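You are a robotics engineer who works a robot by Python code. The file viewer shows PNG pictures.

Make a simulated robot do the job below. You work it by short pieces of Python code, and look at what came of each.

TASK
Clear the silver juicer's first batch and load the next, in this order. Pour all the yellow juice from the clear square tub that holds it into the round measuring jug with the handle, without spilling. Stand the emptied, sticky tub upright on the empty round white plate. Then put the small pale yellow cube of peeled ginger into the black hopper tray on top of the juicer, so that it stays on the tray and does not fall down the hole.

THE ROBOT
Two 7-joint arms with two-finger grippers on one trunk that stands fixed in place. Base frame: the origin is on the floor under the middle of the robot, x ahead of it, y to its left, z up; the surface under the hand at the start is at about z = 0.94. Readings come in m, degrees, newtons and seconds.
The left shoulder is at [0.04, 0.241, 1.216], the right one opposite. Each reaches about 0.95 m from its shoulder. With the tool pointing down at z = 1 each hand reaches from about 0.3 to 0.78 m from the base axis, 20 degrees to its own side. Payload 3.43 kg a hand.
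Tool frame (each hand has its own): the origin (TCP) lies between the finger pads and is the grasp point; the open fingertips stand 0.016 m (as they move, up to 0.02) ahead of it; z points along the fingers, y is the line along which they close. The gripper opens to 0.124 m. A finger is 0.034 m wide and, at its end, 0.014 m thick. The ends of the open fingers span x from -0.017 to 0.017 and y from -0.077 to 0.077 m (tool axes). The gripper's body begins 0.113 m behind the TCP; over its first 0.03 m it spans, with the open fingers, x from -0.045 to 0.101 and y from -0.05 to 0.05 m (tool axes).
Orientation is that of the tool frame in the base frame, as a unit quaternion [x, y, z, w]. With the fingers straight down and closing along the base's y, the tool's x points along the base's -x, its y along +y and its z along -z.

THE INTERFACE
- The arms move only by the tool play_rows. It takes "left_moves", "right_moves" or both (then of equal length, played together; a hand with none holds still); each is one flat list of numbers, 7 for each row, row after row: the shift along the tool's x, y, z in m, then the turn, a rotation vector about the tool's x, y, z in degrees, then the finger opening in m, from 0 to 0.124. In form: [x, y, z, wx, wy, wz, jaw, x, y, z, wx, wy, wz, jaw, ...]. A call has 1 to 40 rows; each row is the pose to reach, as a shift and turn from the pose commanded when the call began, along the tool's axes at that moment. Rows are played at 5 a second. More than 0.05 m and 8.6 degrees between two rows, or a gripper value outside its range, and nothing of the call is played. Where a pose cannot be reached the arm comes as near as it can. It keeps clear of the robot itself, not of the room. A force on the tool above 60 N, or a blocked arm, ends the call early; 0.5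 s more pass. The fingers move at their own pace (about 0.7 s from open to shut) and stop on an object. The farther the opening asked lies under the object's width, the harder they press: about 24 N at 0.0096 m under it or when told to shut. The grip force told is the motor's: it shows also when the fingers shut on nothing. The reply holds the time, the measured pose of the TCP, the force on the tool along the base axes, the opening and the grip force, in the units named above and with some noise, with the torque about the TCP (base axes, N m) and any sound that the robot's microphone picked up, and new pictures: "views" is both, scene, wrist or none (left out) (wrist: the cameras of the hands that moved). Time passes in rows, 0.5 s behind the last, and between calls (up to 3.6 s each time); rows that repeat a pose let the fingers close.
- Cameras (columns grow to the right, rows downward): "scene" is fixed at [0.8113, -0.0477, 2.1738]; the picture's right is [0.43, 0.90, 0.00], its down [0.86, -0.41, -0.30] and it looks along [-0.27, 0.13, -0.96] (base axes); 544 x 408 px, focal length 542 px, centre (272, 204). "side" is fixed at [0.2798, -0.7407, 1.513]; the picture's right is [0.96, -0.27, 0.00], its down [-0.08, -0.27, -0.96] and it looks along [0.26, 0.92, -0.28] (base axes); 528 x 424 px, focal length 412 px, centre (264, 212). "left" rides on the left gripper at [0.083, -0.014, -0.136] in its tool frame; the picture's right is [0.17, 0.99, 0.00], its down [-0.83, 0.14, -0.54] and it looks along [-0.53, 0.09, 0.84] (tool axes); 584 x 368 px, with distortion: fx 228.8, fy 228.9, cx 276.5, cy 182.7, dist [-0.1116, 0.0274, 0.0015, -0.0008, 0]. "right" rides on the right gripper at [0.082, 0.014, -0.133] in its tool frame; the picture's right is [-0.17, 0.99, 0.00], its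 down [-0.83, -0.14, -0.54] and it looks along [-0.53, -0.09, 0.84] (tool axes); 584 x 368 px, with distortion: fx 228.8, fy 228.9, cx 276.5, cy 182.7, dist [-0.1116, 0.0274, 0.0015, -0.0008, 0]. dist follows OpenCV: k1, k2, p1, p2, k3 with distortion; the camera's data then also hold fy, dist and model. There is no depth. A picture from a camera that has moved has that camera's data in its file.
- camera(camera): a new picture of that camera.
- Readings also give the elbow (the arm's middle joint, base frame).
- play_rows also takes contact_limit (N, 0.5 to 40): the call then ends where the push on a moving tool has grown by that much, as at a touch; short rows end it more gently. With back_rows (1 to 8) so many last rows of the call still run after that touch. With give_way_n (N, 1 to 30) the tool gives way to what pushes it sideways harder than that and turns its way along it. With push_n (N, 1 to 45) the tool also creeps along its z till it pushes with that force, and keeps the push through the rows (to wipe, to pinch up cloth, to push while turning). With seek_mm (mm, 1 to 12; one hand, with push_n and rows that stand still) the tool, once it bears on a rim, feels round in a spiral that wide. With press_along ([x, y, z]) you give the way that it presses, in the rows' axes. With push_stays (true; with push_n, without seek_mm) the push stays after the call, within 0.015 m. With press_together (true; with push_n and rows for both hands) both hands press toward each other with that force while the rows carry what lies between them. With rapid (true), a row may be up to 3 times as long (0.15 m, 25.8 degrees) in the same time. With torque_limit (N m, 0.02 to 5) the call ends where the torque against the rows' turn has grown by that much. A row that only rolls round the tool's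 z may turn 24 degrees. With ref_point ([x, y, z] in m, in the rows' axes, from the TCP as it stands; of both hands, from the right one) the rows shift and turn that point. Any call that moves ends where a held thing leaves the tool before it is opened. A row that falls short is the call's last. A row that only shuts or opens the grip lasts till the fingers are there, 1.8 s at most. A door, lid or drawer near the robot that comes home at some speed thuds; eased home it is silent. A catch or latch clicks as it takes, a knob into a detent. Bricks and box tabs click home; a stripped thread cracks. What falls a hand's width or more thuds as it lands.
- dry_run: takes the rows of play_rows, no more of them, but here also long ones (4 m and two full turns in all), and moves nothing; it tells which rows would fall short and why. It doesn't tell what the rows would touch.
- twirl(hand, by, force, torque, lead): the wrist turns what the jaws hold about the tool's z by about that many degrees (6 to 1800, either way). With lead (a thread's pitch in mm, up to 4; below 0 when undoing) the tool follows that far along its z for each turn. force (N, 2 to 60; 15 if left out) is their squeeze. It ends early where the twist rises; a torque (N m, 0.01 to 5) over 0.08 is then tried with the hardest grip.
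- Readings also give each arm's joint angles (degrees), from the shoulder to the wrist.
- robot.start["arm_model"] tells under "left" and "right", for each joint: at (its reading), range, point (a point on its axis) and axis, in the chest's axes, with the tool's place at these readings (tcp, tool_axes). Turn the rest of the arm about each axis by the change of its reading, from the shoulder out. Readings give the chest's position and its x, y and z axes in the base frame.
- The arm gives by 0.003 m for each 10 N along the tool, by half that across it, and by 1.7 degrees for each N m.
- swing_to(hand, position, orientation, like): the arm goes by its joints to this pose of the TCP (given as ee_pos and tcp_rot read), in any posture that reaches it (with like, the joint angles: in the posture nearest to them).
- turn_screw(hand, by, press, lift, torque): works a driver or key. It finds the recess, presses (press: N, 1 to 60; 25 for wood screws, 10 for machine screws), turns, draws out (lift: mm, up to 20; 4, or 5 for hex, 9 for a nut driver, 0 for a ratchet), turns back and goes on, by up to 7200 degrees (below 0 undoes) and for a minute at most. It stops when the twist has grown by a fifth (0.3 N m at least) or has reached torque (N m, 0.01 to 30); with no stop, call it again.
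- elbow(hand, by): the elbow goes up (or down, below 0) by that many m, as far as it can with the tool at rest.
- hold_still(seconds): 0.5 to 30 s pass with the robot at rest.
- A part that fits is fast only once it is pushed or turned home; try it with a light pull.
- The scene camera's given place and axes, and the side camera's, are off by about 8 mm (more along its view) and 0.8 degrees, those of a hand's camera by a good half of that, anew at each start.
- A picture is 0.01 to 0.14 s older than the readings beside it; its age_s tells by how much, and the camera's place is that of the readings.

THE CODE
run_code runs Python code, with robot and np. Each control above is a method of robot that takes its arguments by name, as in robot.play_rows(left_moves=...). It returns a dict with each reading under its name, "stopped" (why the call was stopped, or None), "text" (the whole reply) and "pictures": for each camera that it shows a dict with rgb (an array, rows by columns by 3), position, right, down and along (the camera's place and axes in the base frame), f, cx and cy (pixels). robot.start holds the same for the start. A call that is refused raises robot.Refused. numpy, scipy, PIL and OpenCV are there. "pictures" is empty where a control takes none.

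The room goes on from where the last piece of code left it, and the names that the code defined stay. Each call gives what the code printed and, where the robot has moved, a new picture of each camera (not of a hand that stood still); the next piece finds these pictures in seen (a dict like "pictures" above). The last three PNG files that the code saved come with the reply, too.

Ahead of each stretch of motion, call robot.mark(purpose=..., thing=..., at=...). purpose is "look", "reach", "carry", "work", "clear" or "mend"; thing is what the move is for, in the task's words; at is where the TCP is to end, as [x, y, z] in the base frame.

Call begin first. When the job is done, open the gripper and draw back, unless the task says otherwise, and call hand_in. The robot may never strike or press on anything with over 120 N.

Request:
begin()

```text
The code runs in /workdir/runs/start0.
t: 0.0
left_ee_pos: [0.3755, 0.1793, 1.4494]
left_tcp_rot: [-0.035, 0.999, 0.0, 0.0]
left_wrist_force: [-0.4, -0.7, -0.4]
left_ft_torque: [0.0, 0.0, 0.0]
left_width: 0.124
left_grip_force: 0.1
left_joint angles: [155.0, 28.9, -107.1, 76.6, -111.3, 163.9, 162.6]
left_elbow: [0.1874, 0.3935, 1.5168]
right_ee_pos: [0.3992, -0.1147, 1.4489]
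right_tcp_rot: [-0.036, 0.999, 0.0, 0.0]
right_wrist_force: [1.4, -0.7, -0.3]
right_ft_torque: [-0.01, 0.0, -0.01]
right_width: 0.1241
right_grip_force: 0.0
right_joint angles: [149.5, 20.2, -101.6, 69.1, -111.9, 162.5, 159.2]
right_elbow: [0.2239, -0.3371, 1.5183]
chest position: [-0.0002, 0.001, 1.2155]
chest axes: [[1.0, 0.0, 0.0], [0.0, 1.0, 0.0], [0.0, 0.0, 1.0]]
at 0 s; pictures: scene, right, left, side
```

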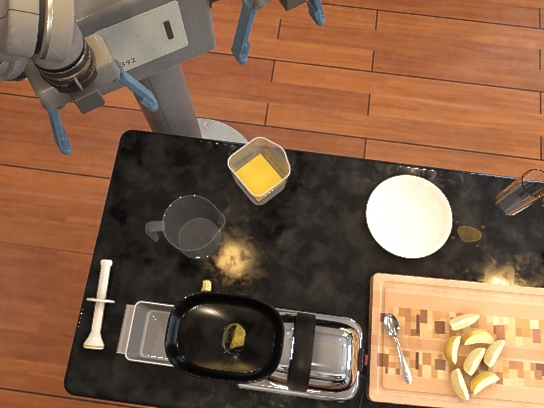

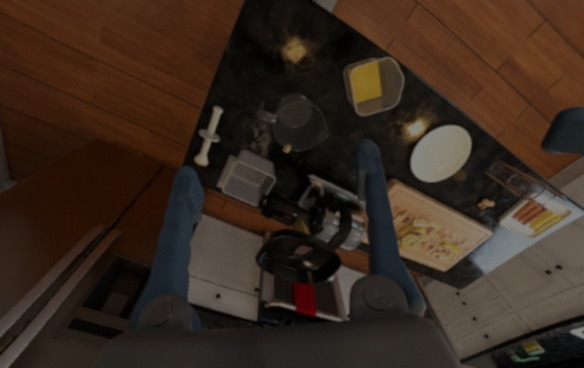

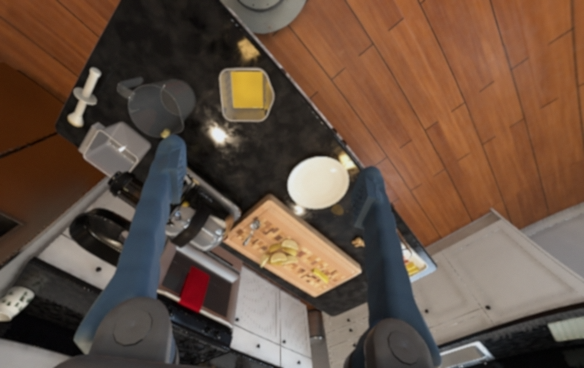

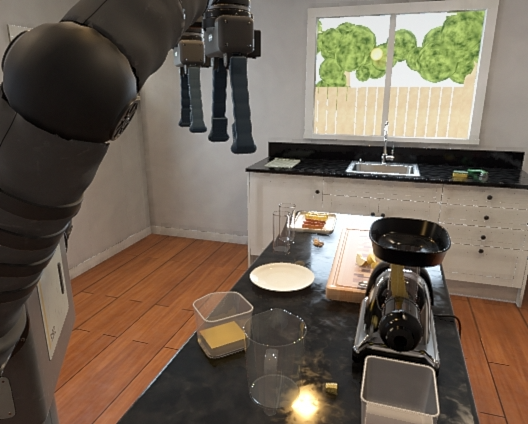

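```python
import numpy as np, cv2, json
from PIL import Image
S=robot.start
print(S.keys())
for k,p in S['pictures'].items():
    print(k,{a:(b if a!='rgb' else b.shape) for a,b in p.items()})
print(S['arm_model'])
def crop(p,box,s,name):
    im=Image.fromarray(p['rgb'] if isinstance(p,dict) else p).crop(box)
    im=im.resize((im.width*s,im.height*s),Image.BICUBIC); im.save(name)
P=S['pictures']
crop(P['scene'],(120,120,330,310),5,'a.png')
crop(P['side'],(180,250,360,424),6,'b.png')
crop(P['side'],(330,200,480,424),5,'c.png')
```

```text
dict_keys(['stopped', 'text', 't', 'left_ee_pos', 'left_tcp_rot', 'left_wrist_force', 'left_ft_torque', 'left_width', 'left_grip_force', 'left_joint angles', 'left_elbow', 'right_ee_pos', 'right_tcp_rot', 'right_wrist_force', 'right_ft_torque', 'right_width', 'right_grip_force', 'right_joint angles', 'right_elbow', 'chest position', 'chest axes', 'pictures', 'arm_model'])
scene {'position': array([ 0.8113, -0.0477,  2.1738]), 'right': array([0.4305, 0.9026, 0.    ]), 'down': array([ 0.8624, -0.4113, -0.2951]), 'along': array([-0.2664,  0.127 , -0.9555]), 'f': 542.1, 'cx': 272.0, 'cy': 204.0, 'age_s': 0.12, 'rgb': (408, 544, 3)}
right {'position': array([ 0.3174, -0.1064,  1.5813]), 'right': array([ 9.590e-02,  9.954e-01, -6.000e-04]), 'down': array([ 0.839 , -0.0805,  0.5382]), 'along': array([ 0.5357, -0.0521, -0.8429]), 'f': 228.8, 'cx': 276.5, 'cy': 182.7, 'fy': 228.9, 'dist': array([-0.1116,  0.0274,  0.0015, -0.0008,  0.    ]), 'model': 'radial', 'age_s': 0.04, 'rgb': (368, 584, 3)}
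left {'position': array([0.2923, 0.1584, 1.585 ]), 'right': array([-0.2339,  0.9722, -0.    ]), 'down': array([0.8195, 0.1972, 0.538 ]), 'along': array([ 0.5231,  0.1258, -0.8429]), 'f': 228.8, 'cx': 276.5, 'cy': 182.7, 'fy': 228.9, 'dist': array([-0.1116,  0.0274,  0.0015, -0.0008,  0.    ]), 'model': 'radial', 'age_s': 0.051, 'rgb': (368, 584, 3)}
side {'position': array([ 0.2798, -0.7407,  1.513 ]), 'right': array([ 0.9626, -0.2708,  0.    ]), 'down': array([-0.0771, -0.274 , -0.9586]), 'along': array([ 0.2596,  0.9228, -0.2846]), 'f': 412.0, 'cx': 264.0, 'cy': 212.0, 'age_s': 0.055, 'rgb': (424, 528, 3)}
{'left': {'at': [155.03, 28.88, -107.07, 76.63, -111.25, 163.86, 162.64], 'range': [[-66.0, 170.0], [-23.0, 147.0], [-147.0, 147.0], [2.0, 144.0], [-164.0, 164.0], [-164.0, 164.0], [-172.0, 172.0]], 'point': [[0.04, 0.1683, 0.0], [0.04, 0.2412, 0.0], [0.0806, 0.2943, 0.0872], [0.1898, 0.392, 0.2999], [0.2545, 0.3379, 0.372], [0.3753, 0.1789, 0.4784], [0.3753, 0.1789, 0.4234]], 'axis': [[0.0, -1.0, 0.0], [-0.9066, 0.0, 0.4221], [-0.3696, -0.483, -0.7938], [0.8068, 0.257, -0.532], [-0.5339, 0.7027, -0.4703], [-0.3162, 0.8062, 0.5001], [-0.0002, 0.0001, 1.0]], 'slides': [False, False, False, False, False, False, False], 'tcp': [0.3754, 0.1789, 0.2334], 'tool_axes': [[-0.9975, -0.0706, -0.0001], [-0.0706, 0.9975, -0.0001], [0.0002, -0.0001, -1.0]]}, 'right': {'at': [149.46, 20.21, -101.61, 69.08, -111.92, 162.5, 159.23], 'range': [[-66.0, 170.0], [-23.0, 147.0], [-147.0, 147.0], [2.0, 144.0], [-164.0, 164.0], [-164.0, 164.0], [-172.0, 172.0]], 'point': [[0.04, -0.1684, 0.0], [0.04, -0.2413, 0.0], [0.0924, -0.2792, 0.0888], [0.2254, -0.3391, 0.3019], [0.288, -0.2811, 0.373], [0.3995, -0.1148, 0.4782], [0.3995, -0.1148, 0.4232]], 'axis': [[0.0, -1.0, 0.0], [0.8613, 0.0, -0.5081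], [0.4768, -0.3455, 0.8082], [-0.8083, 0.1889, 0.5576], [0.4928, 0.7353, 0.4653], [0.249, 0.8296, -0.4998], [-0.0001, 0.0005, -1.0]], 'slides': [False, False, False, False, False, False, False], 'tcp': [0.3994, -0.1147, 0.2332], 'tool_axes': [[-0.9975, -0.0707, 0.0001], [-0.0707, 0.9975, 0.0005], [-0.0001, 0.0005, -1.0]]}}
at 0 s; pictures: a.png, b.png, c.png
```

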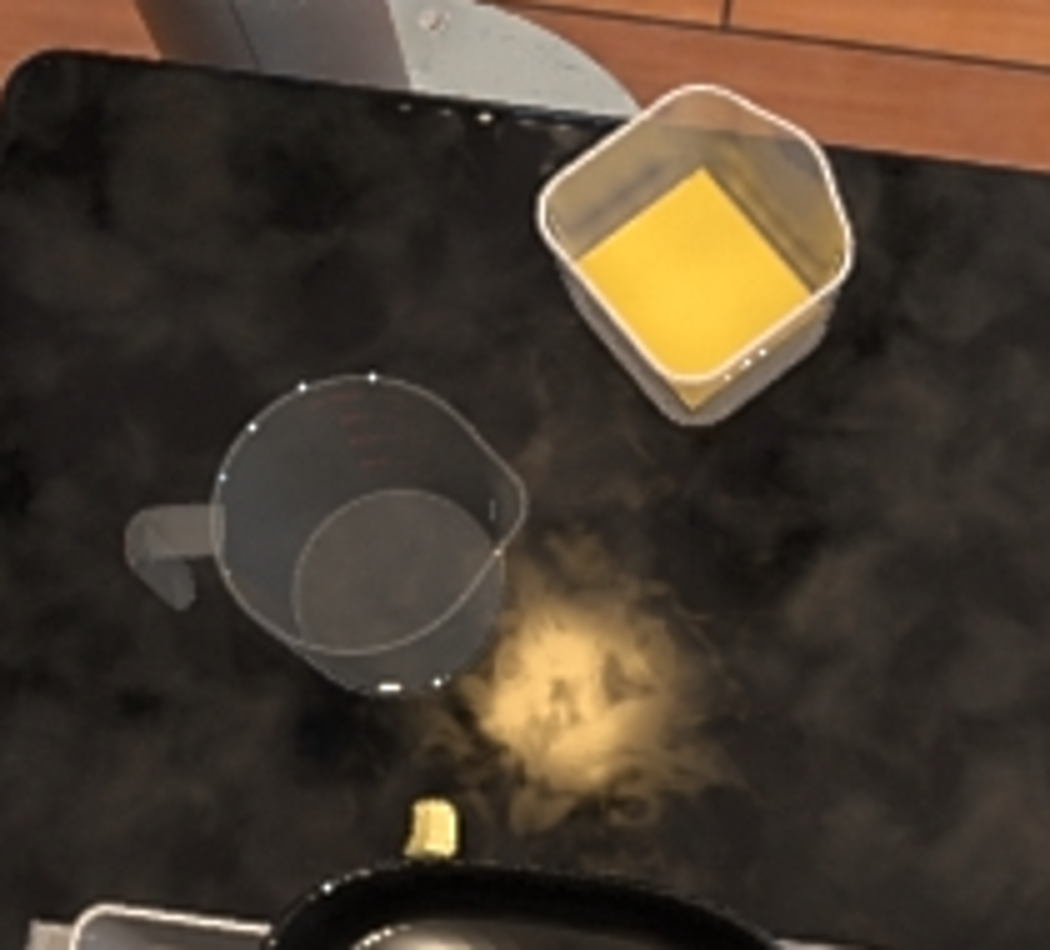

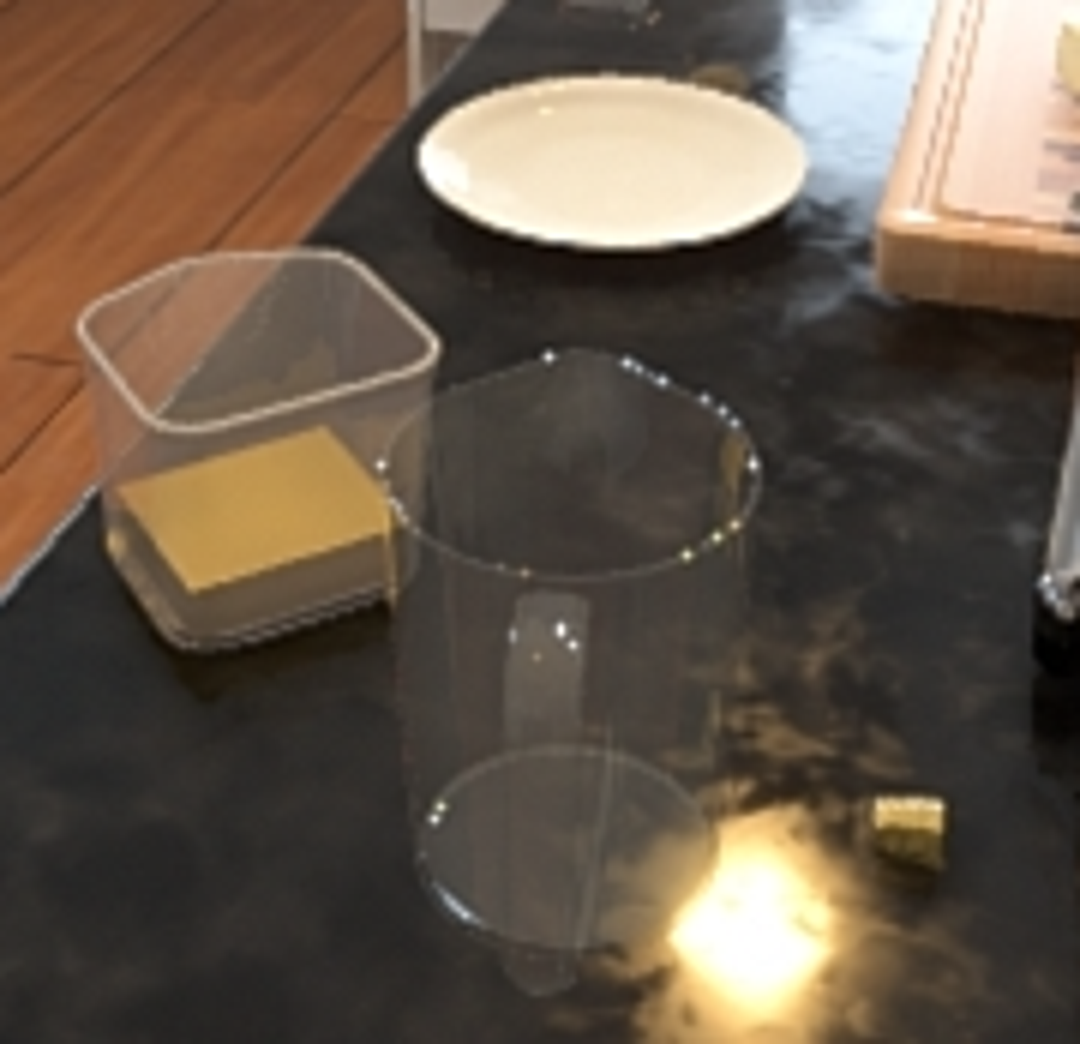

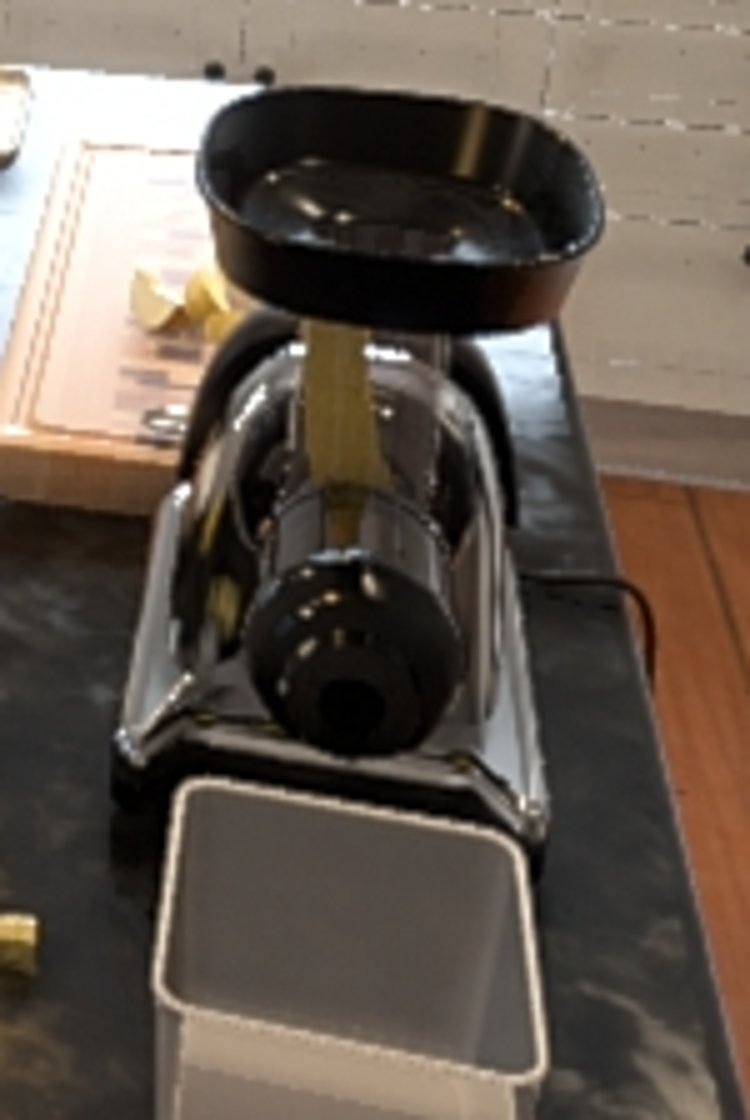

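```python
from scipy.spatial.transform import Rotation as Rot
def avgpic(c,n=6):
    ps=[]
    for i in range(n):
        r=robot.camera(camera=c); p=r['pictures'][c]; ps.append(p['rgb'].astype(float))
    p=dict(p); p['rgb']=np.clip(np.mean(ps,0),0,255).astype(np.uint8); p['f32']=np.mean(ps,0); return p
P0={c:avgpic(c,5) for c in ['scene','side','left','right']}
def ray(p,u,v):
    if 'dist' in p:
        K=np.array([[p['f'],0,p['cx']],[0,p['fy'],p['cy']],[0,0,1]])
        x,y=cv2.undistortPointsIter(np.array([[[u,v]]],float),K,np.array(p['dist']),None,None,(3,100,1e-9))[0,0]
    else: x,y=(u-p['cx'])/p['f'],(v-p['cy'])/p['f']
    d=x*np.array(p['right'])+y*np.array(p['down'])+np.array(p['along']); return np.array(p['position']),d/np.linalg.norm(d)
def onz(p,u,v,z):
    o,d=ray(p,u,v); return o+d*(z-o[2])/d[2]
def proj(p,X):
    X=np.atleast_2d(X)-p['position']; c=np.stack([X@p['right'],X@p['down'],X@p['along']],1)
    if 'dist' in p:
        K=np.array([[p['f'],0,p['cx']],[0,p['fy'],p['cy']],[0,0,1]])
        return cv2.projectPoints(c,np.zeros(3),np.zeros(3),K,np.array(p['dist']))[0][:,0]
    return np.stack([p['cx']+p['f']*c[:,0]/c[:,2],p['cy']+p['f']*c[:,1]/c[:,2]],1)
def tri(obs):
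    A=np.zeros((3,3));b=np.zeros(3)
    for p,u,v in obs:
        o,d=ray(p,u,v);M=np.eye(3)-np.outer(d,d);A+=M;b+=M@o
    X=np.linalg.solve(A,b)
    return X,[np.round(proj(p,X)[0]-[u,v],1) for p,u,v in obs]
def crop(p,box,s,name,gamma=1.0,pts=None,gain=1.0):
    a=(p['f32'] if 'f32' in p else p['rgb']).astype(float)
    a=np.clip(255*(a*gain/255)**gamma,0,255).astype(np.uint8)
    im=Image.fromarray(a).crop(box)
    im=np.array(im.resize((im.width*s,im.height*s),Image.BICUBIC))
    if pts is not None:
        for X in pts:
            uv=proj(p,X)
            for u,v in uv:
                cv2.circle(im,(int((u+0.5-box[0])*s),int((v+0.5-box[1])*s)),1,(255,0,0),-1)
    Image.fromarray(im).save(name)
np.set_printoptions(precision=4,suppress=True,linewidth=150)
crop(P0['left'],(100,40,300,160),6,'a.png',0.7)
crop(P0['right'],(240,40,420,170),6,'b.png',0.7,gain=1.8)
crop(P0['scene'],(110,270,380,408),4,'c.png',0.6)
print(robot.camera(camera='scene')['t'])
```

```text
Traceback (most recent call last):
  File "code2", line 44, in <module>
    print(robot.camera(camera='scene')['t'])
          ~~~~~~~~~~~~~~~~~~~~~~~~~~~~^^^^^
KeyError: 't'
at 0 s; pictures: a.png, b.png, c.png
```

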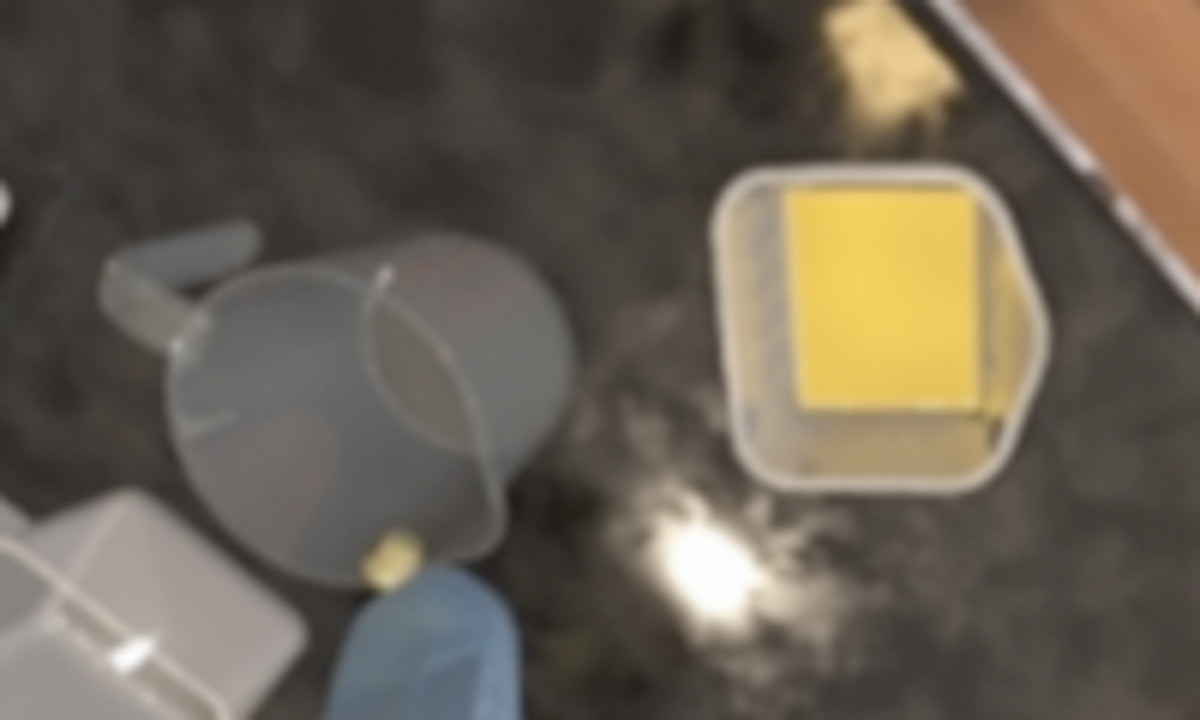

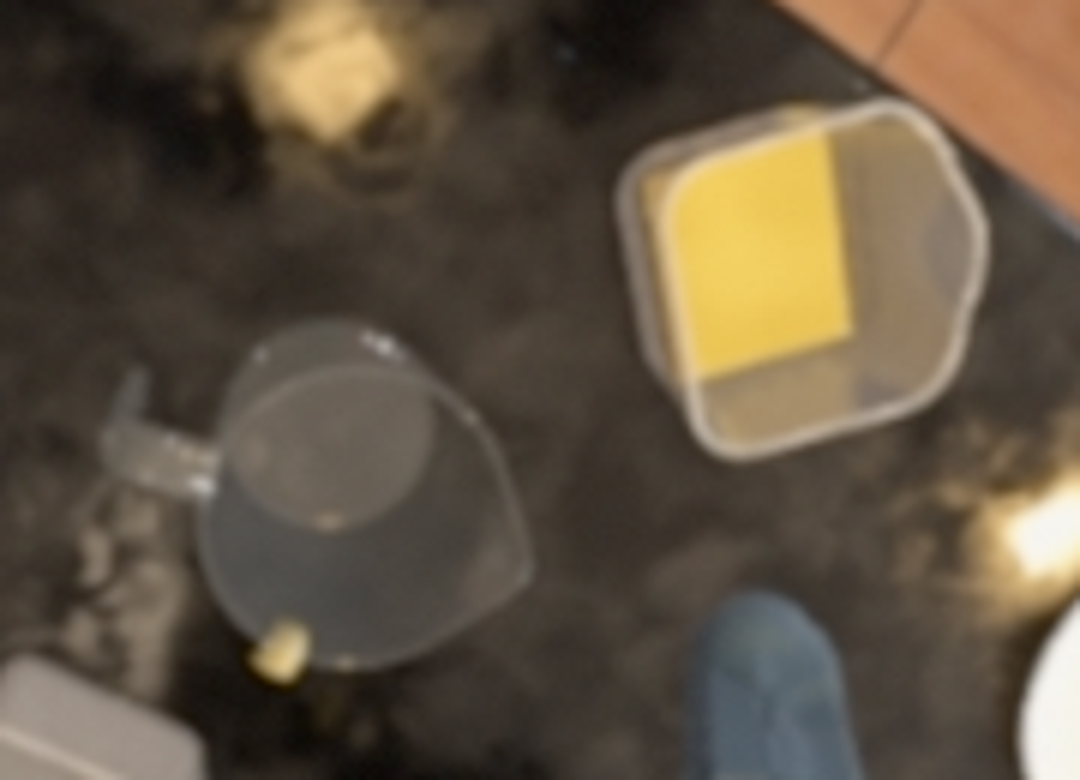

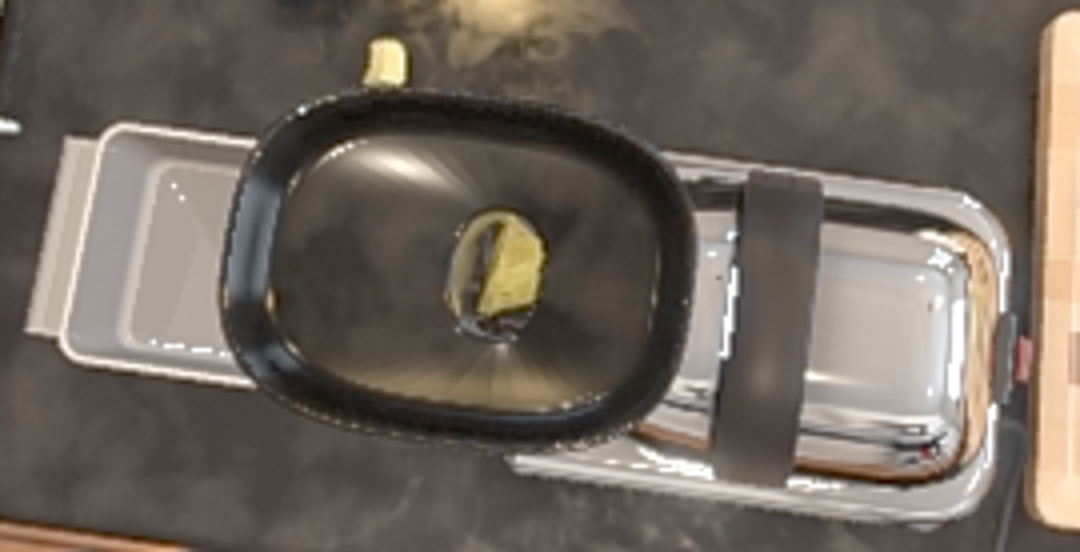

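```python
def C(box,s): return lambda x,y:(box[0]+x/s-0.5,box[1]+y/s-0.5)
sc=C((120,120),5); sd=C((180,250),6); lf=C((100,40),6); rt=C((240,40),6)
pts={
'ginger':dict(scene=sc(434,828),side=sd(908,830),left=lf(393,562),right=rt(280,653)),
'jA':dict(scene=sc(701,167),side=sd(118,488),left=lf(980,188)),
'jB':dict(side=sd(323,425),left=lf(980,408),right=rt(852,335)),
'jC':dict(scene=sc(694,408),left=lf(802,408),right=rt(685,383)),
'jD':dict(scene=sc(573,263),side=sd(191,592),left=lf(786,190),right=rt(645,178)),
'jugspout':dict(scene=sc(526,500),side=sd(585,350),left=lf(497,545),right=rt(531,575)),
'tubspout':dict(scene=sc(812,140),side=sd(190,260),left=lf(1044,335),right=rt(982,245)),
}
for k,o in pts.items():
    print(k,*tri([(P0[c],*uv) for c,uv in o.items()]))
crop(P0['scene'],(60,240,200,400),6,'a.png',0.7)
crop(P0['left'],(40,40,380,320),3,'b.png',0.7)
crop(P0['right'],(180,80,520,320),3,'c.png',0.7,gain=1.8)
```

```text
ginger [ 0.5913 -0.1077  0.9501] [array([-0.4,  6. ]), array([-2.7, -5. ]), array([ 0.7, -0.6]), array([-1.1, -2.5])]
jA [0.3578 0.1386 0.9638] [array([1., 5.]), array([-3.2, -2.3]), array([-0.2, -1.8])]
jB [0.4566 0.1603 0.9591] [array([ 1.3, -0.7]), array([0.2, 1. ]), array([-0.5, -2.3])]
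jC [0.4654 0.0818 0.9921] [array([-0.3,  1.7]), array([-1.2,  0.8]), array([ 2. , -2.2])]
jD [0.3797 0.0613 0.967 ] [array([0.9, 6.1]), array([-1.5, -3.8]), array([ 0.1, -0.3]), array([-0.5, -4.4])]
jugspout [ 0.5087 -0.0102  1.0876] [array([0.7, 5.8]), array([-2.1, -4.2]), array([ 0.5, -1.5]), array([-1.2, -2.3])]
tubspout [0.4001 0.1752 1.0425] [array([0.9, 6.5]), array([-1.1, -3. ]), array([-0.9,  0.1]), array([ 1.5, -5.6])]
at 0 s; pictures: a.png, b.png, c.png
```

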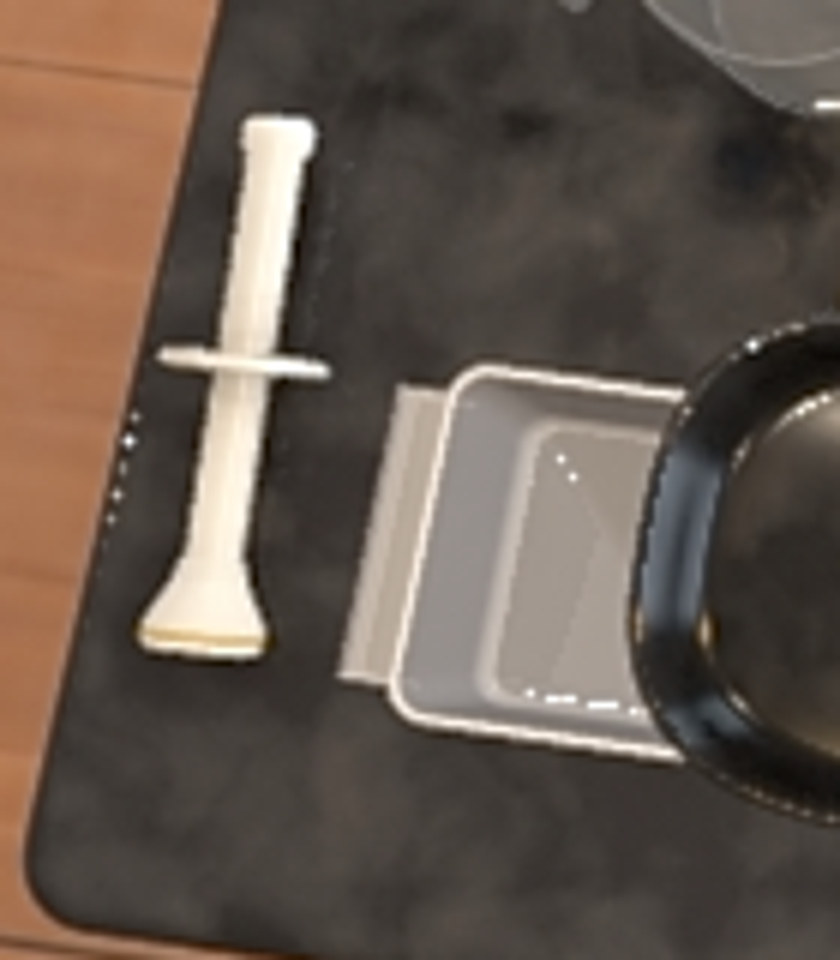

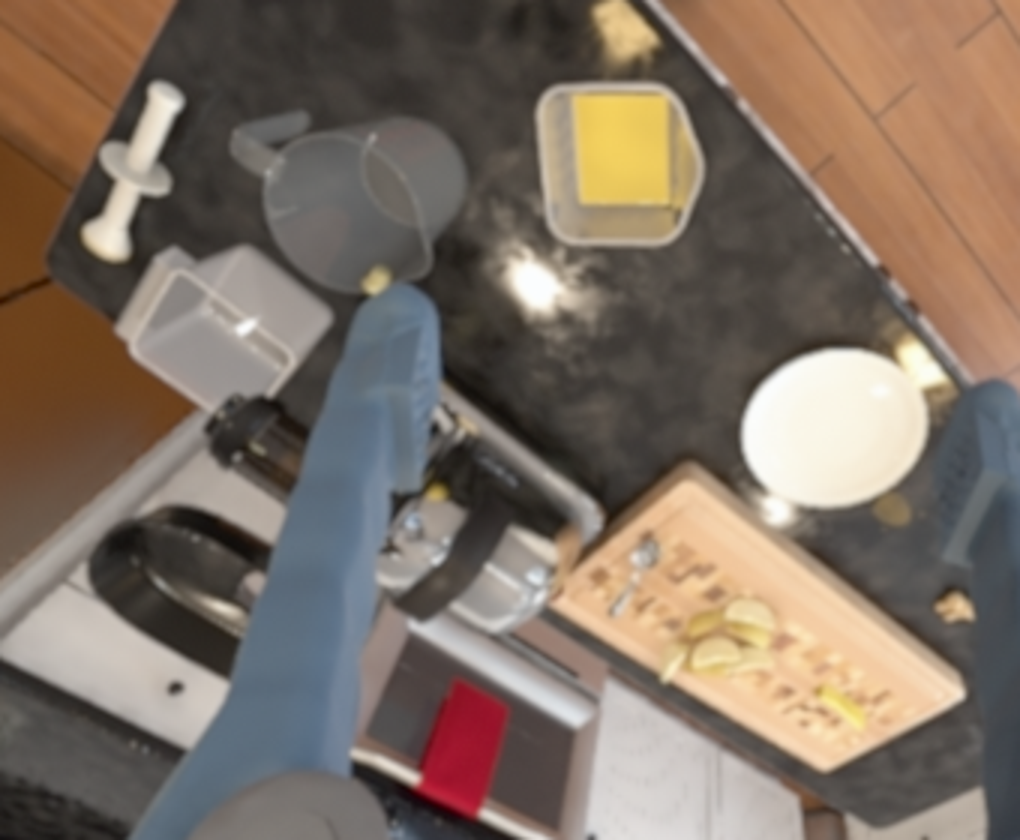

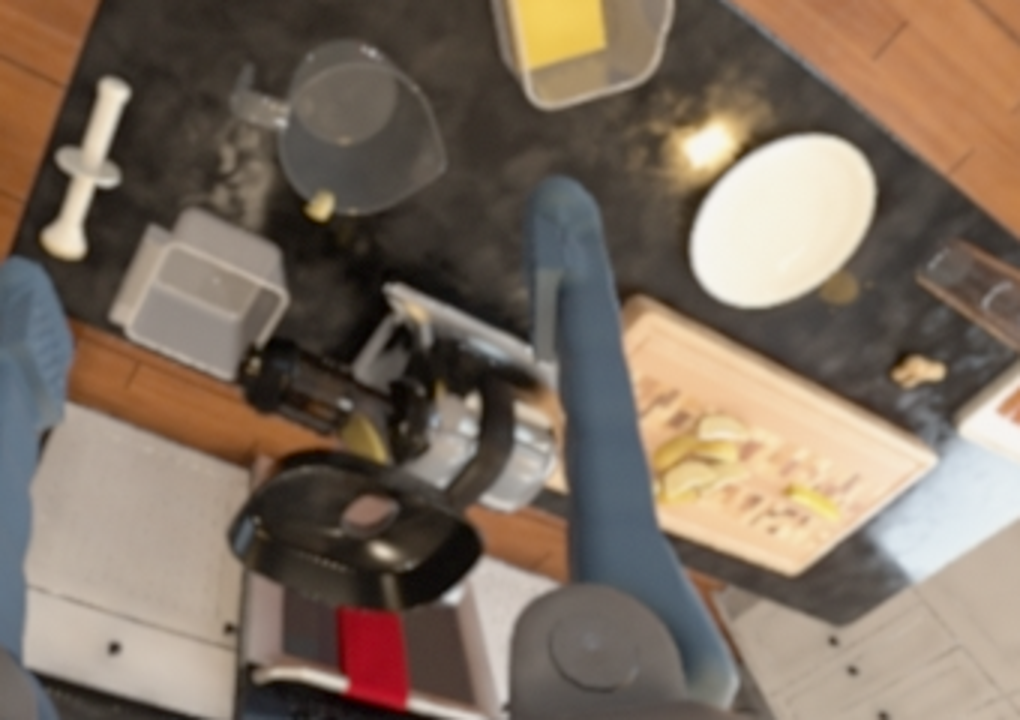

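```python
crop(P0['scene'],(20,0,340,180),4,'a.png',0.8)
crop(P0['side'],(160,40,280,170),8,'b.png',0.7)
crop(P0['side'],(240,190,470,424),5,'c.png',0.7)
for h in ['left','right']:
    R=Rot.from_quat(S[h+'_tcp_rot']).as_matrix(); p=np.array(S[h+'_ee_pos'])
    for s in (-1,1):
        X=p+R@[0,s*0.069,0.016]
        print(h,s,(proj(P0['scene'],X)+0.5-[20,0])*4,(proj(P0['side'],X)+0.5-[160,40])*8, proj(P0[h],X))
```

```text
left -1 [[899.9015 256.2205]] [[307.6371 729.3955]] [[186.5218 157.4825]]
left 1 [[1204.4258  105.9796]] [[216.1449 686.7867]] [[362.5941 183.1995]]
right -1 [[201.7745 610.1278]] [[655.529  885.1089]] [[188.7957 181.644 ]]
right 1 [[539.1333 442.7232]] [[465.3692 798.3289]] [[369.4438 154.9034]]
at 0 s; pictures: a.png, b.png, c.png
```

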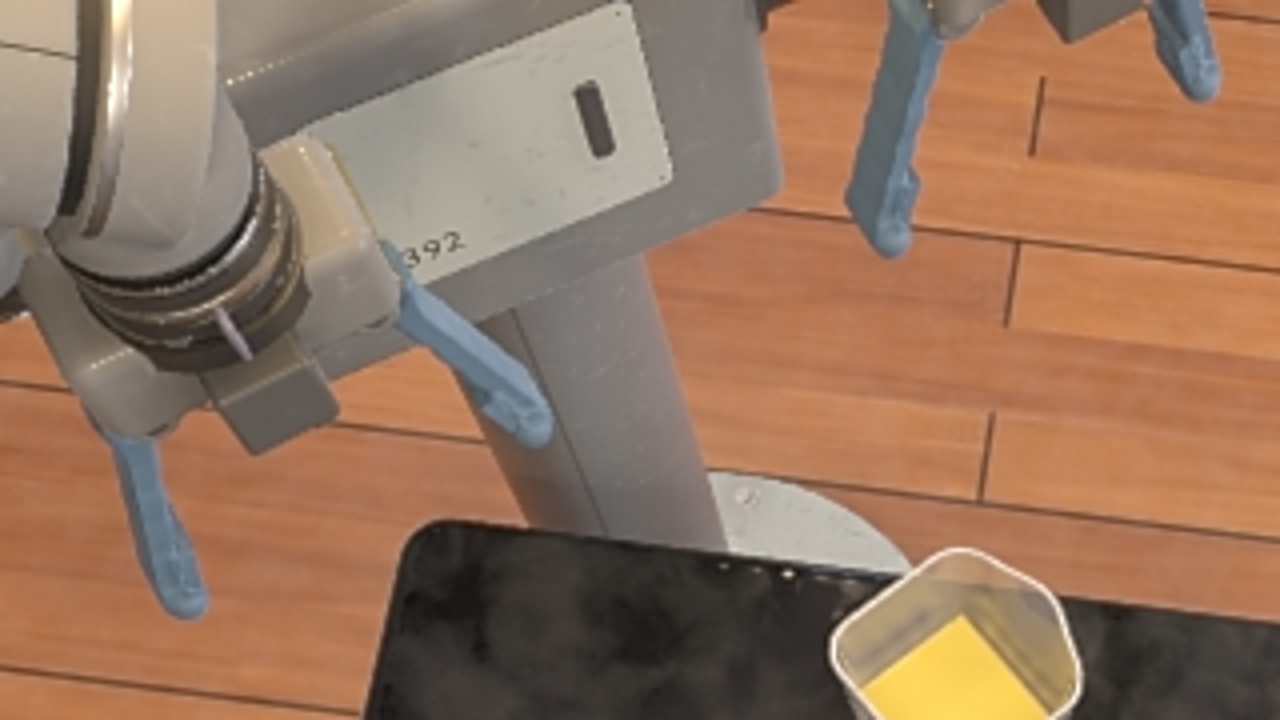

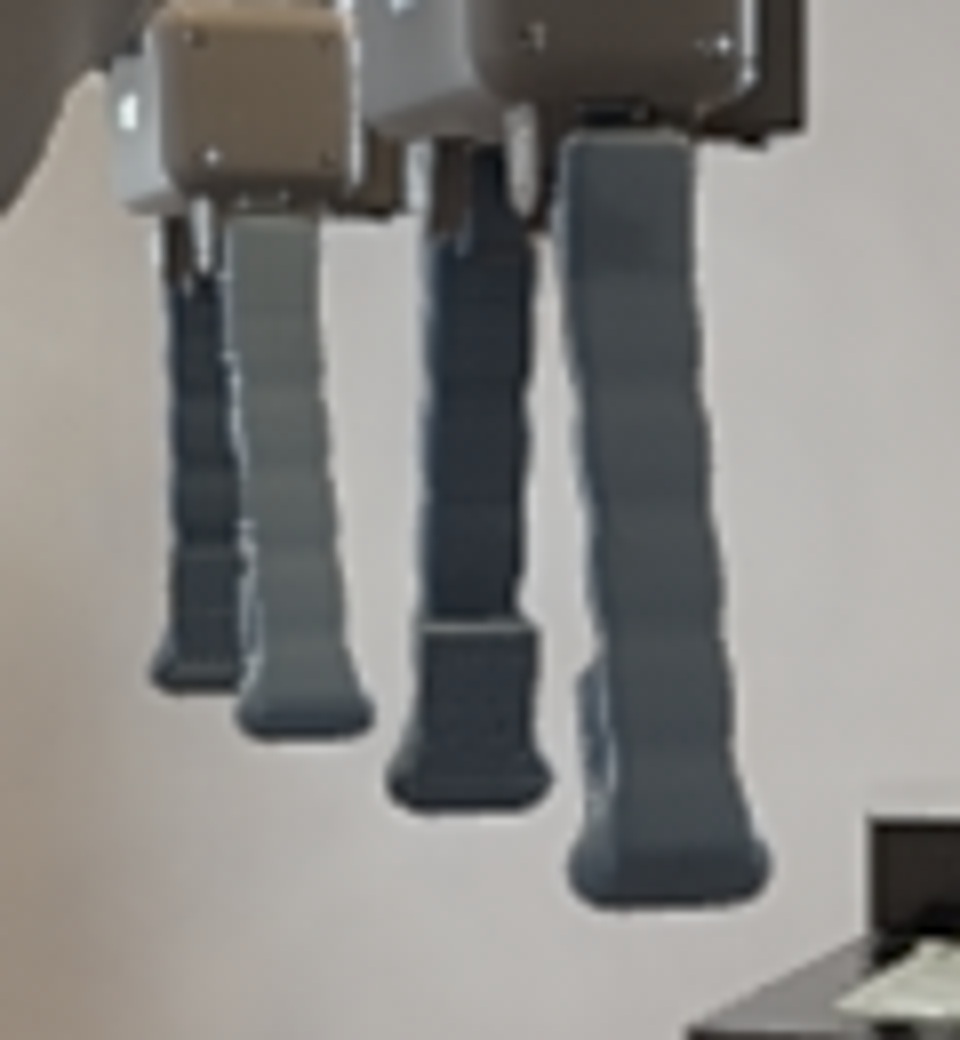

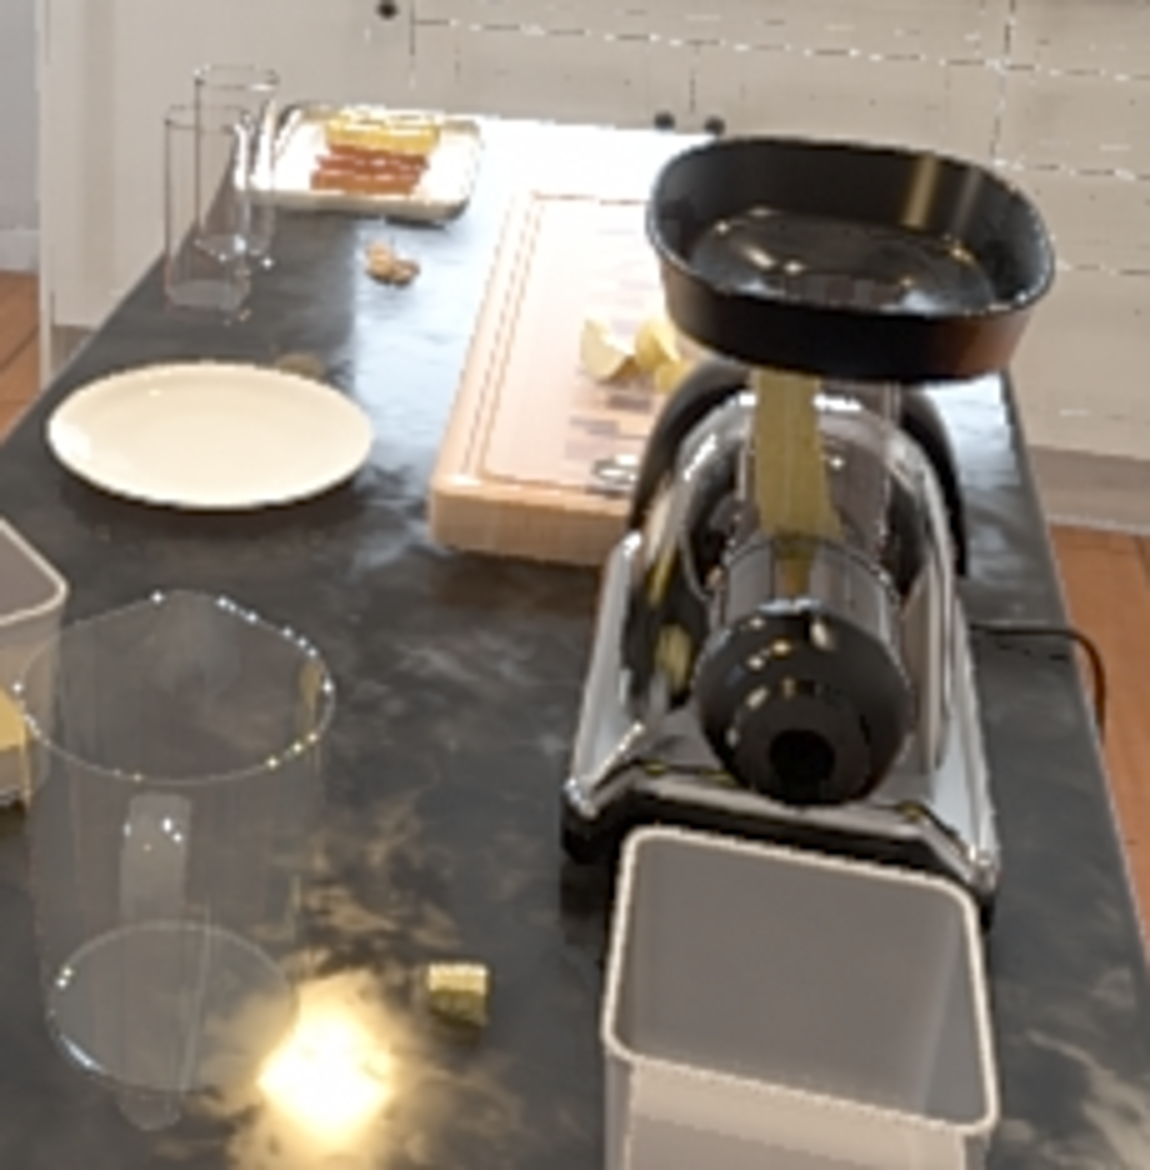

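```python
crop(P0['scene'],(330,150,544,408),4,'a.png',0.9)
```

```text
at 0 s; pictures: a.png
```

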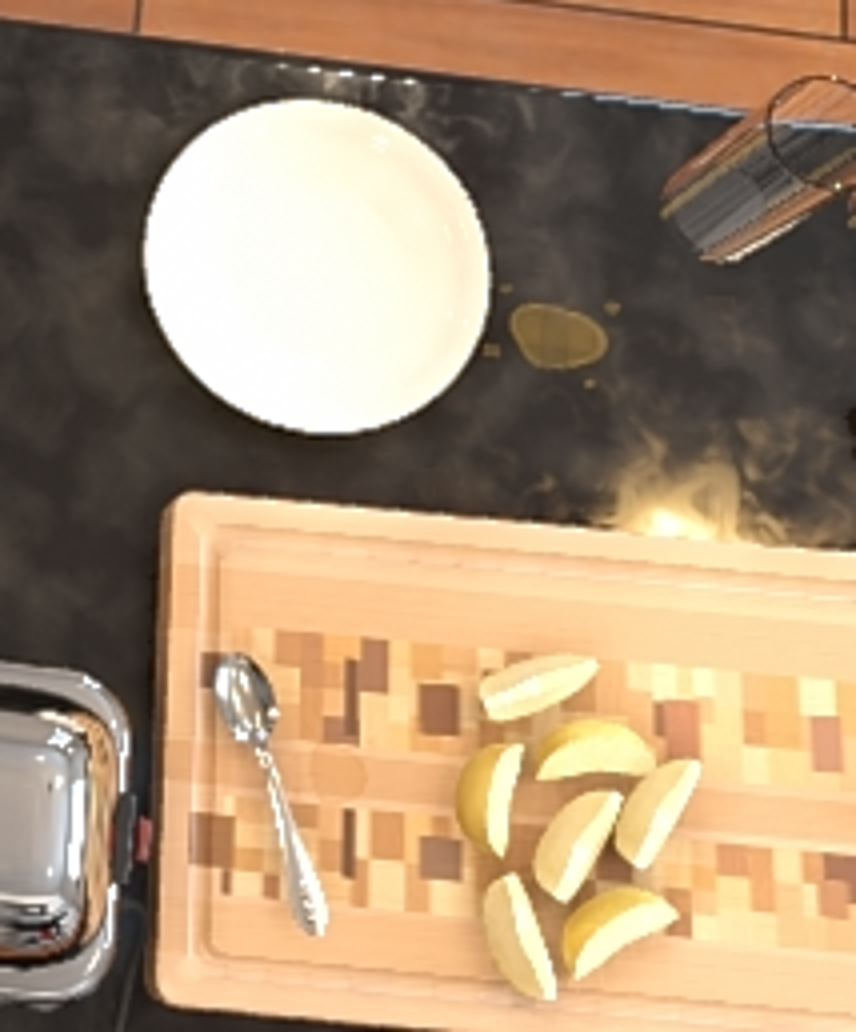

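```python
from scipy.optimize import least_squares
sc2=C((60,240),6); lf2=C((40,40),3); rt2=C((180,80),3); sc3=C((20,0),4); sd3=C((160,40),8); sd2=C((240,190),5); sc4=C((330,150),4); sc5=C((110,270),4)
pts.update({
'plate':dict(scene=sc4(317,266),side=sd2(211,433),left=lf2(836,428),right=rt2(785,221)),
'puddle':dict(scene=sc4(558,336),left=lf2(892,510),right=rt2(839,289)),
'knob':dict(side=sd2(391,265),left=lf2(957,605),right=rt2(918,370)),
'pushdisc':dict(scene=sc2(243,363),left=lf2(136,168),right=rt2(88,167)),
'pushend':dict(scene=sc2(281,130),left=lf2(166,92),right=rt2(114,86)),
'pushend2':dict(scene=sc2(204,642),left=lf2(105,244),right=rt2(64,244)),
'binA':dict(scene=sc2(467,376),side=sd2(614,1045),left=lf2(180,272),right=rt2(167,246)),
'binB':dict(scene=sc2(398,712),side=sd2(985,1127),left=lf2(131,345),right=rt2(127,329)),
'binC':dict(side=sd2(636,835),left=lf2(293,358),right=rt2(286,294)),
'board':dict(scene=sc4(178,499),side=sd2(435,482),left=lf2(688,470),right=rt2(643,303)),
})
anch=[]
for h,s,a,b in [('right',-1,(183,585),(670,868)),('right',1,(527,415),(470,778)),('left',-1,(893,225),(305,712)),('left',1,(1200,72),(213,668))]:
    R=Rot.from_quat(S[h+'_tcp_rot']).as_matrix(); p=np.array(S[h+'_ee_pos'])
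    X=p+R@[0,s*0.069,0.009]
    anch+= [('scene',X,sc3(*a),1.5),('side',X,sd3(*b),0.8)]
cams=['scene','side','left','right']
def adj(p,d):
    q=dict(p); R=Rot.from_rotvec(d[3:]).as_matrix()
    q['position']=np.array(p['position'])+d[:3]
    for k in ['right','down','along']: q[k]=R@p[k]
    return q
names=list(pts)
X0=np.array([tri([(P0[c],*uv) for c,uv in pts[k].items()])[0] for k in names])
def res(x):
    r=[];Q={}
    for i,c in enumerate(cams):
        d=x[6*i:6*i+6]; Q[c]=adj(P0[c],d); k=1 if i<2 else 0.55
        r+=list(d[:3]/(0.007*k))+list(d[3:]/np.radians(0.6*k))
    X=x[24:].reshape(-1,3)
    for k,Xk in zip(names,X):
        for c,uv in pts[k].items(): r+=list((proj(Q[c],Xk)[0]-uv)/0.7)
    for c,Xa,uv,s in anch: r+=list((proj(Q[c],Xa)[0]-uv)/s)
    z=[X[names.index(k),2] for k in ['jA','jB','jC','jD']]
    r+=list((np.array(z)-np.mean(z))/0.001)
    r.append((X[names.index('puddle'),2]-0.94)/0.004)
    r.append((X[names.index('ginger'),2]-0.008-X[names.index('puddle'),2])/0.002)
    return np.array(r)
sol=least_squares(res,np.r_[np.zeros(24),X0.ravel()],loss='soft_l1')
D={c:sol.x[6*i:6*i+6] for i,c in enumerate(cams)}
Q0={c:adj(P0[c],D[c]) for c in cams}
for c in cams: print(c,D[c][:3],np.degrees(D[c][3:]))
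for k,Xk in zip(names,sol.x[24:].reshape(-1,3)): print(k,Xk,[np.round(proj(Q0[c],Xk)[0]-uv,1) for c,uv in pts[k].items()])
for c,Xa,uv,s in anch: print(c,proj(Q0[c],Xa)[0]-uv)
```

```text
scene [-0.0024 -0.0025 -0.0007] [-0.0651 -0.651  -0.4232]
side [0.0006 0.0149 0.0044] [-0.1591  0.4987 -0.1105]
left [-0.0008 -0.0004 -0.0039] [0.2507 0.0407 0.242 ]
right [-0.0101  0.0004  0.0094] [-0.1851  0.1686  0.0395]
ginger [ 0.5907 -0.1049  0.947 ] [array([-0.5,  0.3]), array([ 0.5, -0.7]), array([ 0.1, -0.5]), array([ 0.4, -0.7])]
jA [0.3608 0.1412 0.9649] [array([ 0.4, -0.1]), array([-0.3, -0.1]), array([-0.7,  0.1])]
jB [0.4501 0.162  0.9651] [array([ 0.6, -0. ]), array([-0.1, -0.1]), array([ 0.2, -0.4])]
jC [0.468  0.0855 0.9651] [array([0.1, 0. ]), array([ 0.3, -0.1]), array([-0.3,  0.1])]
jD [0.3789 0.0644 0.9651] [array([-0. ,  0.3]), array([ 0.1, -0.1]), array([ 0.1, -0.1]), array([ 0. , -0.2])]
jugspout [ 0.5081 -0.0076  1.0847] [array([0.3, 0.3]), array([-0.1, -0.4]), array([ 0.2, -1.3]), array([-0.5,  0.3])]
tubspout [0.3992 0.1787 1.0398] [array([0. , 0.4]), array([-0.1,  0.1]), array([-0.5,  0.5]), array([ 0.5, -1.3])]
plate [0.6486 0.389  0.952 ] [array([ 0.2, -0.9]), array([-0.2,  0.4]), array([0. , 0.4]), array([-1. ,  0.5])]
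puddle [0.7477 0.4977 0.9397] [array([0.2, 0.2]), array([-0.2, -0.4]), array([ 0.2, -0.2])]
knob [0.8807 0.6493 0.9441] [array([-0. , -0.2]), array([0.3, 0. ]), array([-0.4, -0.1])]
pushdisc [ 0.5213 -0.3271  0.9626] [array([0.3, 0.1]), array([-0.3,  0.1]), array([-0.1, -0.3])]
pushend [ 0.4466 -0.2832  0.9678] [array([-0.2, -0.1]), array([0.2, 0.3]), array([-0.1, -0.1])]
pushend2 [ 0.6067 -0.3774  0.9553] [array([ 0. , -0.1]), array([ 0.2, -0.2]), array([-0.3,  0.4])]
binA [ 0.5773 -0.2428  1.0389] [array([-0.2,  0.3]), array([-0., -0.]), array([-0.3, -0.1]), array([ 1.4, -0.2])]
binB [ 0.6689 -0.3047  1.0372] [array([-0.1, -0.7]), array([-0.1,  0.5]), array([0. , 1.6]), array([0. , 1.3])]
binC [ 0.6401 -0.1456  1.0369] [array([ 0.2, -0.2]), array([ 0.3, -0.7]), array([-0.2,  0.3])]
board [0.7347 0.244  0.9647] [array([-0.5, -0.1]), array([-0.3,  4.1]), array([0.3, 1. ]), array([0.5, 1.2])]
scene [0.7625 0.126 ]
side [-0.2515 -0.2198]
scene [-0.062  -0.2266]
side [0.0011 0.1998]
scene [-0.5494 -0.4207]
side [ 0.2828 -0.0797]
scene [-0.509  -0.5827]
side [0.0414 0.1754]
at 0 s; pictures: none, as the robot has not moved
```

```python
tc=np.array([0.4145,0.1133]); ya=np.radians(13.2); ea=np.array([np.cos(ya),np.sin(ya)]); es=np.array([-np.sin(ya),np.cos(ya)])
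def tl(X): return np.round([(X[:2]-tc)@ea,(X[:2]-tc)@es],4)
for z in (1.035,1.04,1.045):
    print(z)
    print(' scene',[tl(onz(Q0['scene'],*sc(*uv),z)) for uv in [(615,138),(600,298),(775,335),(812,140)]])
    print(' left',[tl(onz(Q0['left'],*lf(*uv),z)) for uv in [(860,172),(725,330),(870,486),(1044,335)]])
    print(' right',[tl(onz(Q0['right'],*rt(*uv),z)) for uv in [(790,134),(683,320),(830,430),(982,245)]])
    print(' side',[tl(onz(Q0['side'],*sd(*uv),z)) for uv in [(113,375),(310,398),(398,298),(190,260)]])
def circfit(X):
    A=np.c_[2*X[:,:2],np.ones(len(X))]; s=np.linalg.lstsq(A,(X[:,:2]**2).sum(1),rcond=None)[0]; return s[:2],np.sqrt(s[2]+s[:2]@s[:2])
for z in (1.08,1.085,1.09):
    print(z,circfit(np.array([onz(Q0['scene'],*sc(*uv),z) for uv in [(372,377),(302,387),(252,427),(222,478),(226,572),(280,637),(345,654),(420,633)]])),
      circfit(np.array([onz(Q0['side'],*sd(*uv),z) for uv in [(381,465),(397,510),(450,556),(525,573),(600,577),(687,555),(735,525),(758,470),(735,422)]])),
      circfit(np.array([onz(Q0['left'],*lf(*uv),z) for uv in [(300,268),(220,290),(172,380),(200,480),(270,560),(340,583),(380,293)]])))
print('jug bottom',circfit(np.array([onz(Q0['scene'],*sc(*uv),0.943) for uv in [(400,490),(330,520),(295,590),(330,672),(390,692),(460,665),(465,510)]])))
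print('plate',circfit(np.array([onz(Q0['scene'],*sc4(*uv),0.954) for uv in [(143,255),(310,98),(491,275),(325,435)]])))
for z in (1.24,1.25,1.26,1.27,1.28):
    X=np.array([onz(Q0['scene'],*sc5(*uv),z) for uv in [(222,300),(245,170),(300,110),(400,90),(560,108),(660,150),(697,230),(686,350),(640,425),(540,450),(400,436),(270,400)]])
    print(z,X.mean(0)); 
    uv=(proj(Q0['side'],X)+0.5-[240,190])*5; print(uv.min(0),uv.max(0))
```

```text
1.035
 scene [array([-0.059 ,  0.0004]), array([-0.0031, -0.0521]), array([ 0.0592, -0.0027]), array([-0.0022,  0.069 ])]
 left [array([-0.0588,  0.0006]), array([-0.0021, -0.0549]), array([ 0.0602, -0.0022]), array([-0.0001,  0.0682])]
 right [array([-0.0573, -0.0006]), array([-0.0014, -0.0518]), array([ 0.0603, -0.0001]), array([0.0041, 0.0679])]
 side [array([-0.0557,  0.0059]), array([ 0.0017, -0.0456]), array([0.0634, 0.0053]), array([0.0036, 0.076 ])]
1.04
 scene [array([-0.0572, -0.0007]), array([-0.0016, -0.0529]), array([ 0.0605, -0.0038]), array([-0.0007,  0.0676])]
 left [array([-0.0593,  0.0013]), array([-0.0031, -0.0537]), array([ 0.0586, -0.0015]), array([-0.0011,  0.0682])]
 right [array([-0.0582, -0.0023]), array([-0.0027, -0.053 ]), array([ 0.0584, -0.0018]), array([0.0027, 0.0656])]
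 side [array([-0.0585, -0.0023]), array([-0.0017, -0.0533]), array([ 0.0594, -0.0029]), array([0.0002, 0.0671])]
1.045
 scene [array([-0.0555, -0.0018]), array([-0.0001, -0.0538]), array([ 0.0617, -0.0048]), array([0.0009, 0.0662])]
 left [array([-0.0598,  0.0019]), array([-0.0041, -0.0525]), array([ 0.057 , -0.0008]), array([-0.0021,  0.0683])]
 right [array([-0.059, -0.004]), array([-0.0041, -0.0543]), array([ 0.0564, -0.0035]), array([0.0013, 0.0633])]
 side [array([-0.0612, -0.0105]), array([-0.005, -0.061]), array([ 0.0554, -0.0111]), array([-0.0032,  0.0582])]
1.08 (array([ 0.4801, -0.0735]), np.float64(0.05933599755953481)) (array([ 0.4841, -0.0677]), np.float64(0.05982233249036352)) (array([ 0.4833, -0.0747]), np.float64(0.05997791299944259))
1.085 (array([ 0.4816, -0.0734]), np.float64(0.05906457597310634)) (array([ 0.4818, -0.0753]), np.float64(0.05913852426842539)) (array([ 0.4814, -0.0724]), np.float64(0.05937940844583332))
1.09 (array([ 0.4832, -0.0733]), np.float64(0.05879315438668096)) (array([ 0.4795, -0.0828]), np.float64(0.058454716046481926)) (array([ 0.4795, -0.07  ]), np.float64(0.05878090389222177))
jug bottom (array([ 0.4812, -0.0741]), np.float64(0.04783803346484253))
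plate (array([0.6487, 0.3877]), np.float64(0.10164502984102597))
1.24 [ 0.7352 -0.095   1.24  ]
[635.8691 168.9865] [1036.5071  360.1558]
1.25 [ 0.736  -0.0945  1.25  ]
[641.013  146.7439] [1038.4857  329.9991]
1.26 [ 0.7368 -0.094   1.26  ]
[646.185  124.3346] [1040.4742  299.7366]
1.27 [ 0.7376 -0.0935  1.27  ]
[651.3853 101.7569] [1042.4727  269.3676]
1.28 [ 0.7384 -0.0931  1.28  ]
[656.614   79.0088] [1044.4813  238.8916]
at 0 s; pictures: none, as the robot has not moved
```

```python
crop(P0['left'],(60,120,460,368),3,'a.png',0.6)
crop(P0['scene'],(20,20,180,170),7,'b.png',0.7)
crop(P0['side'],(185,280,275,370),11,'c.png',0.6)
```

```text
at 0 s; pictures: a.png, b.png, c.png
```

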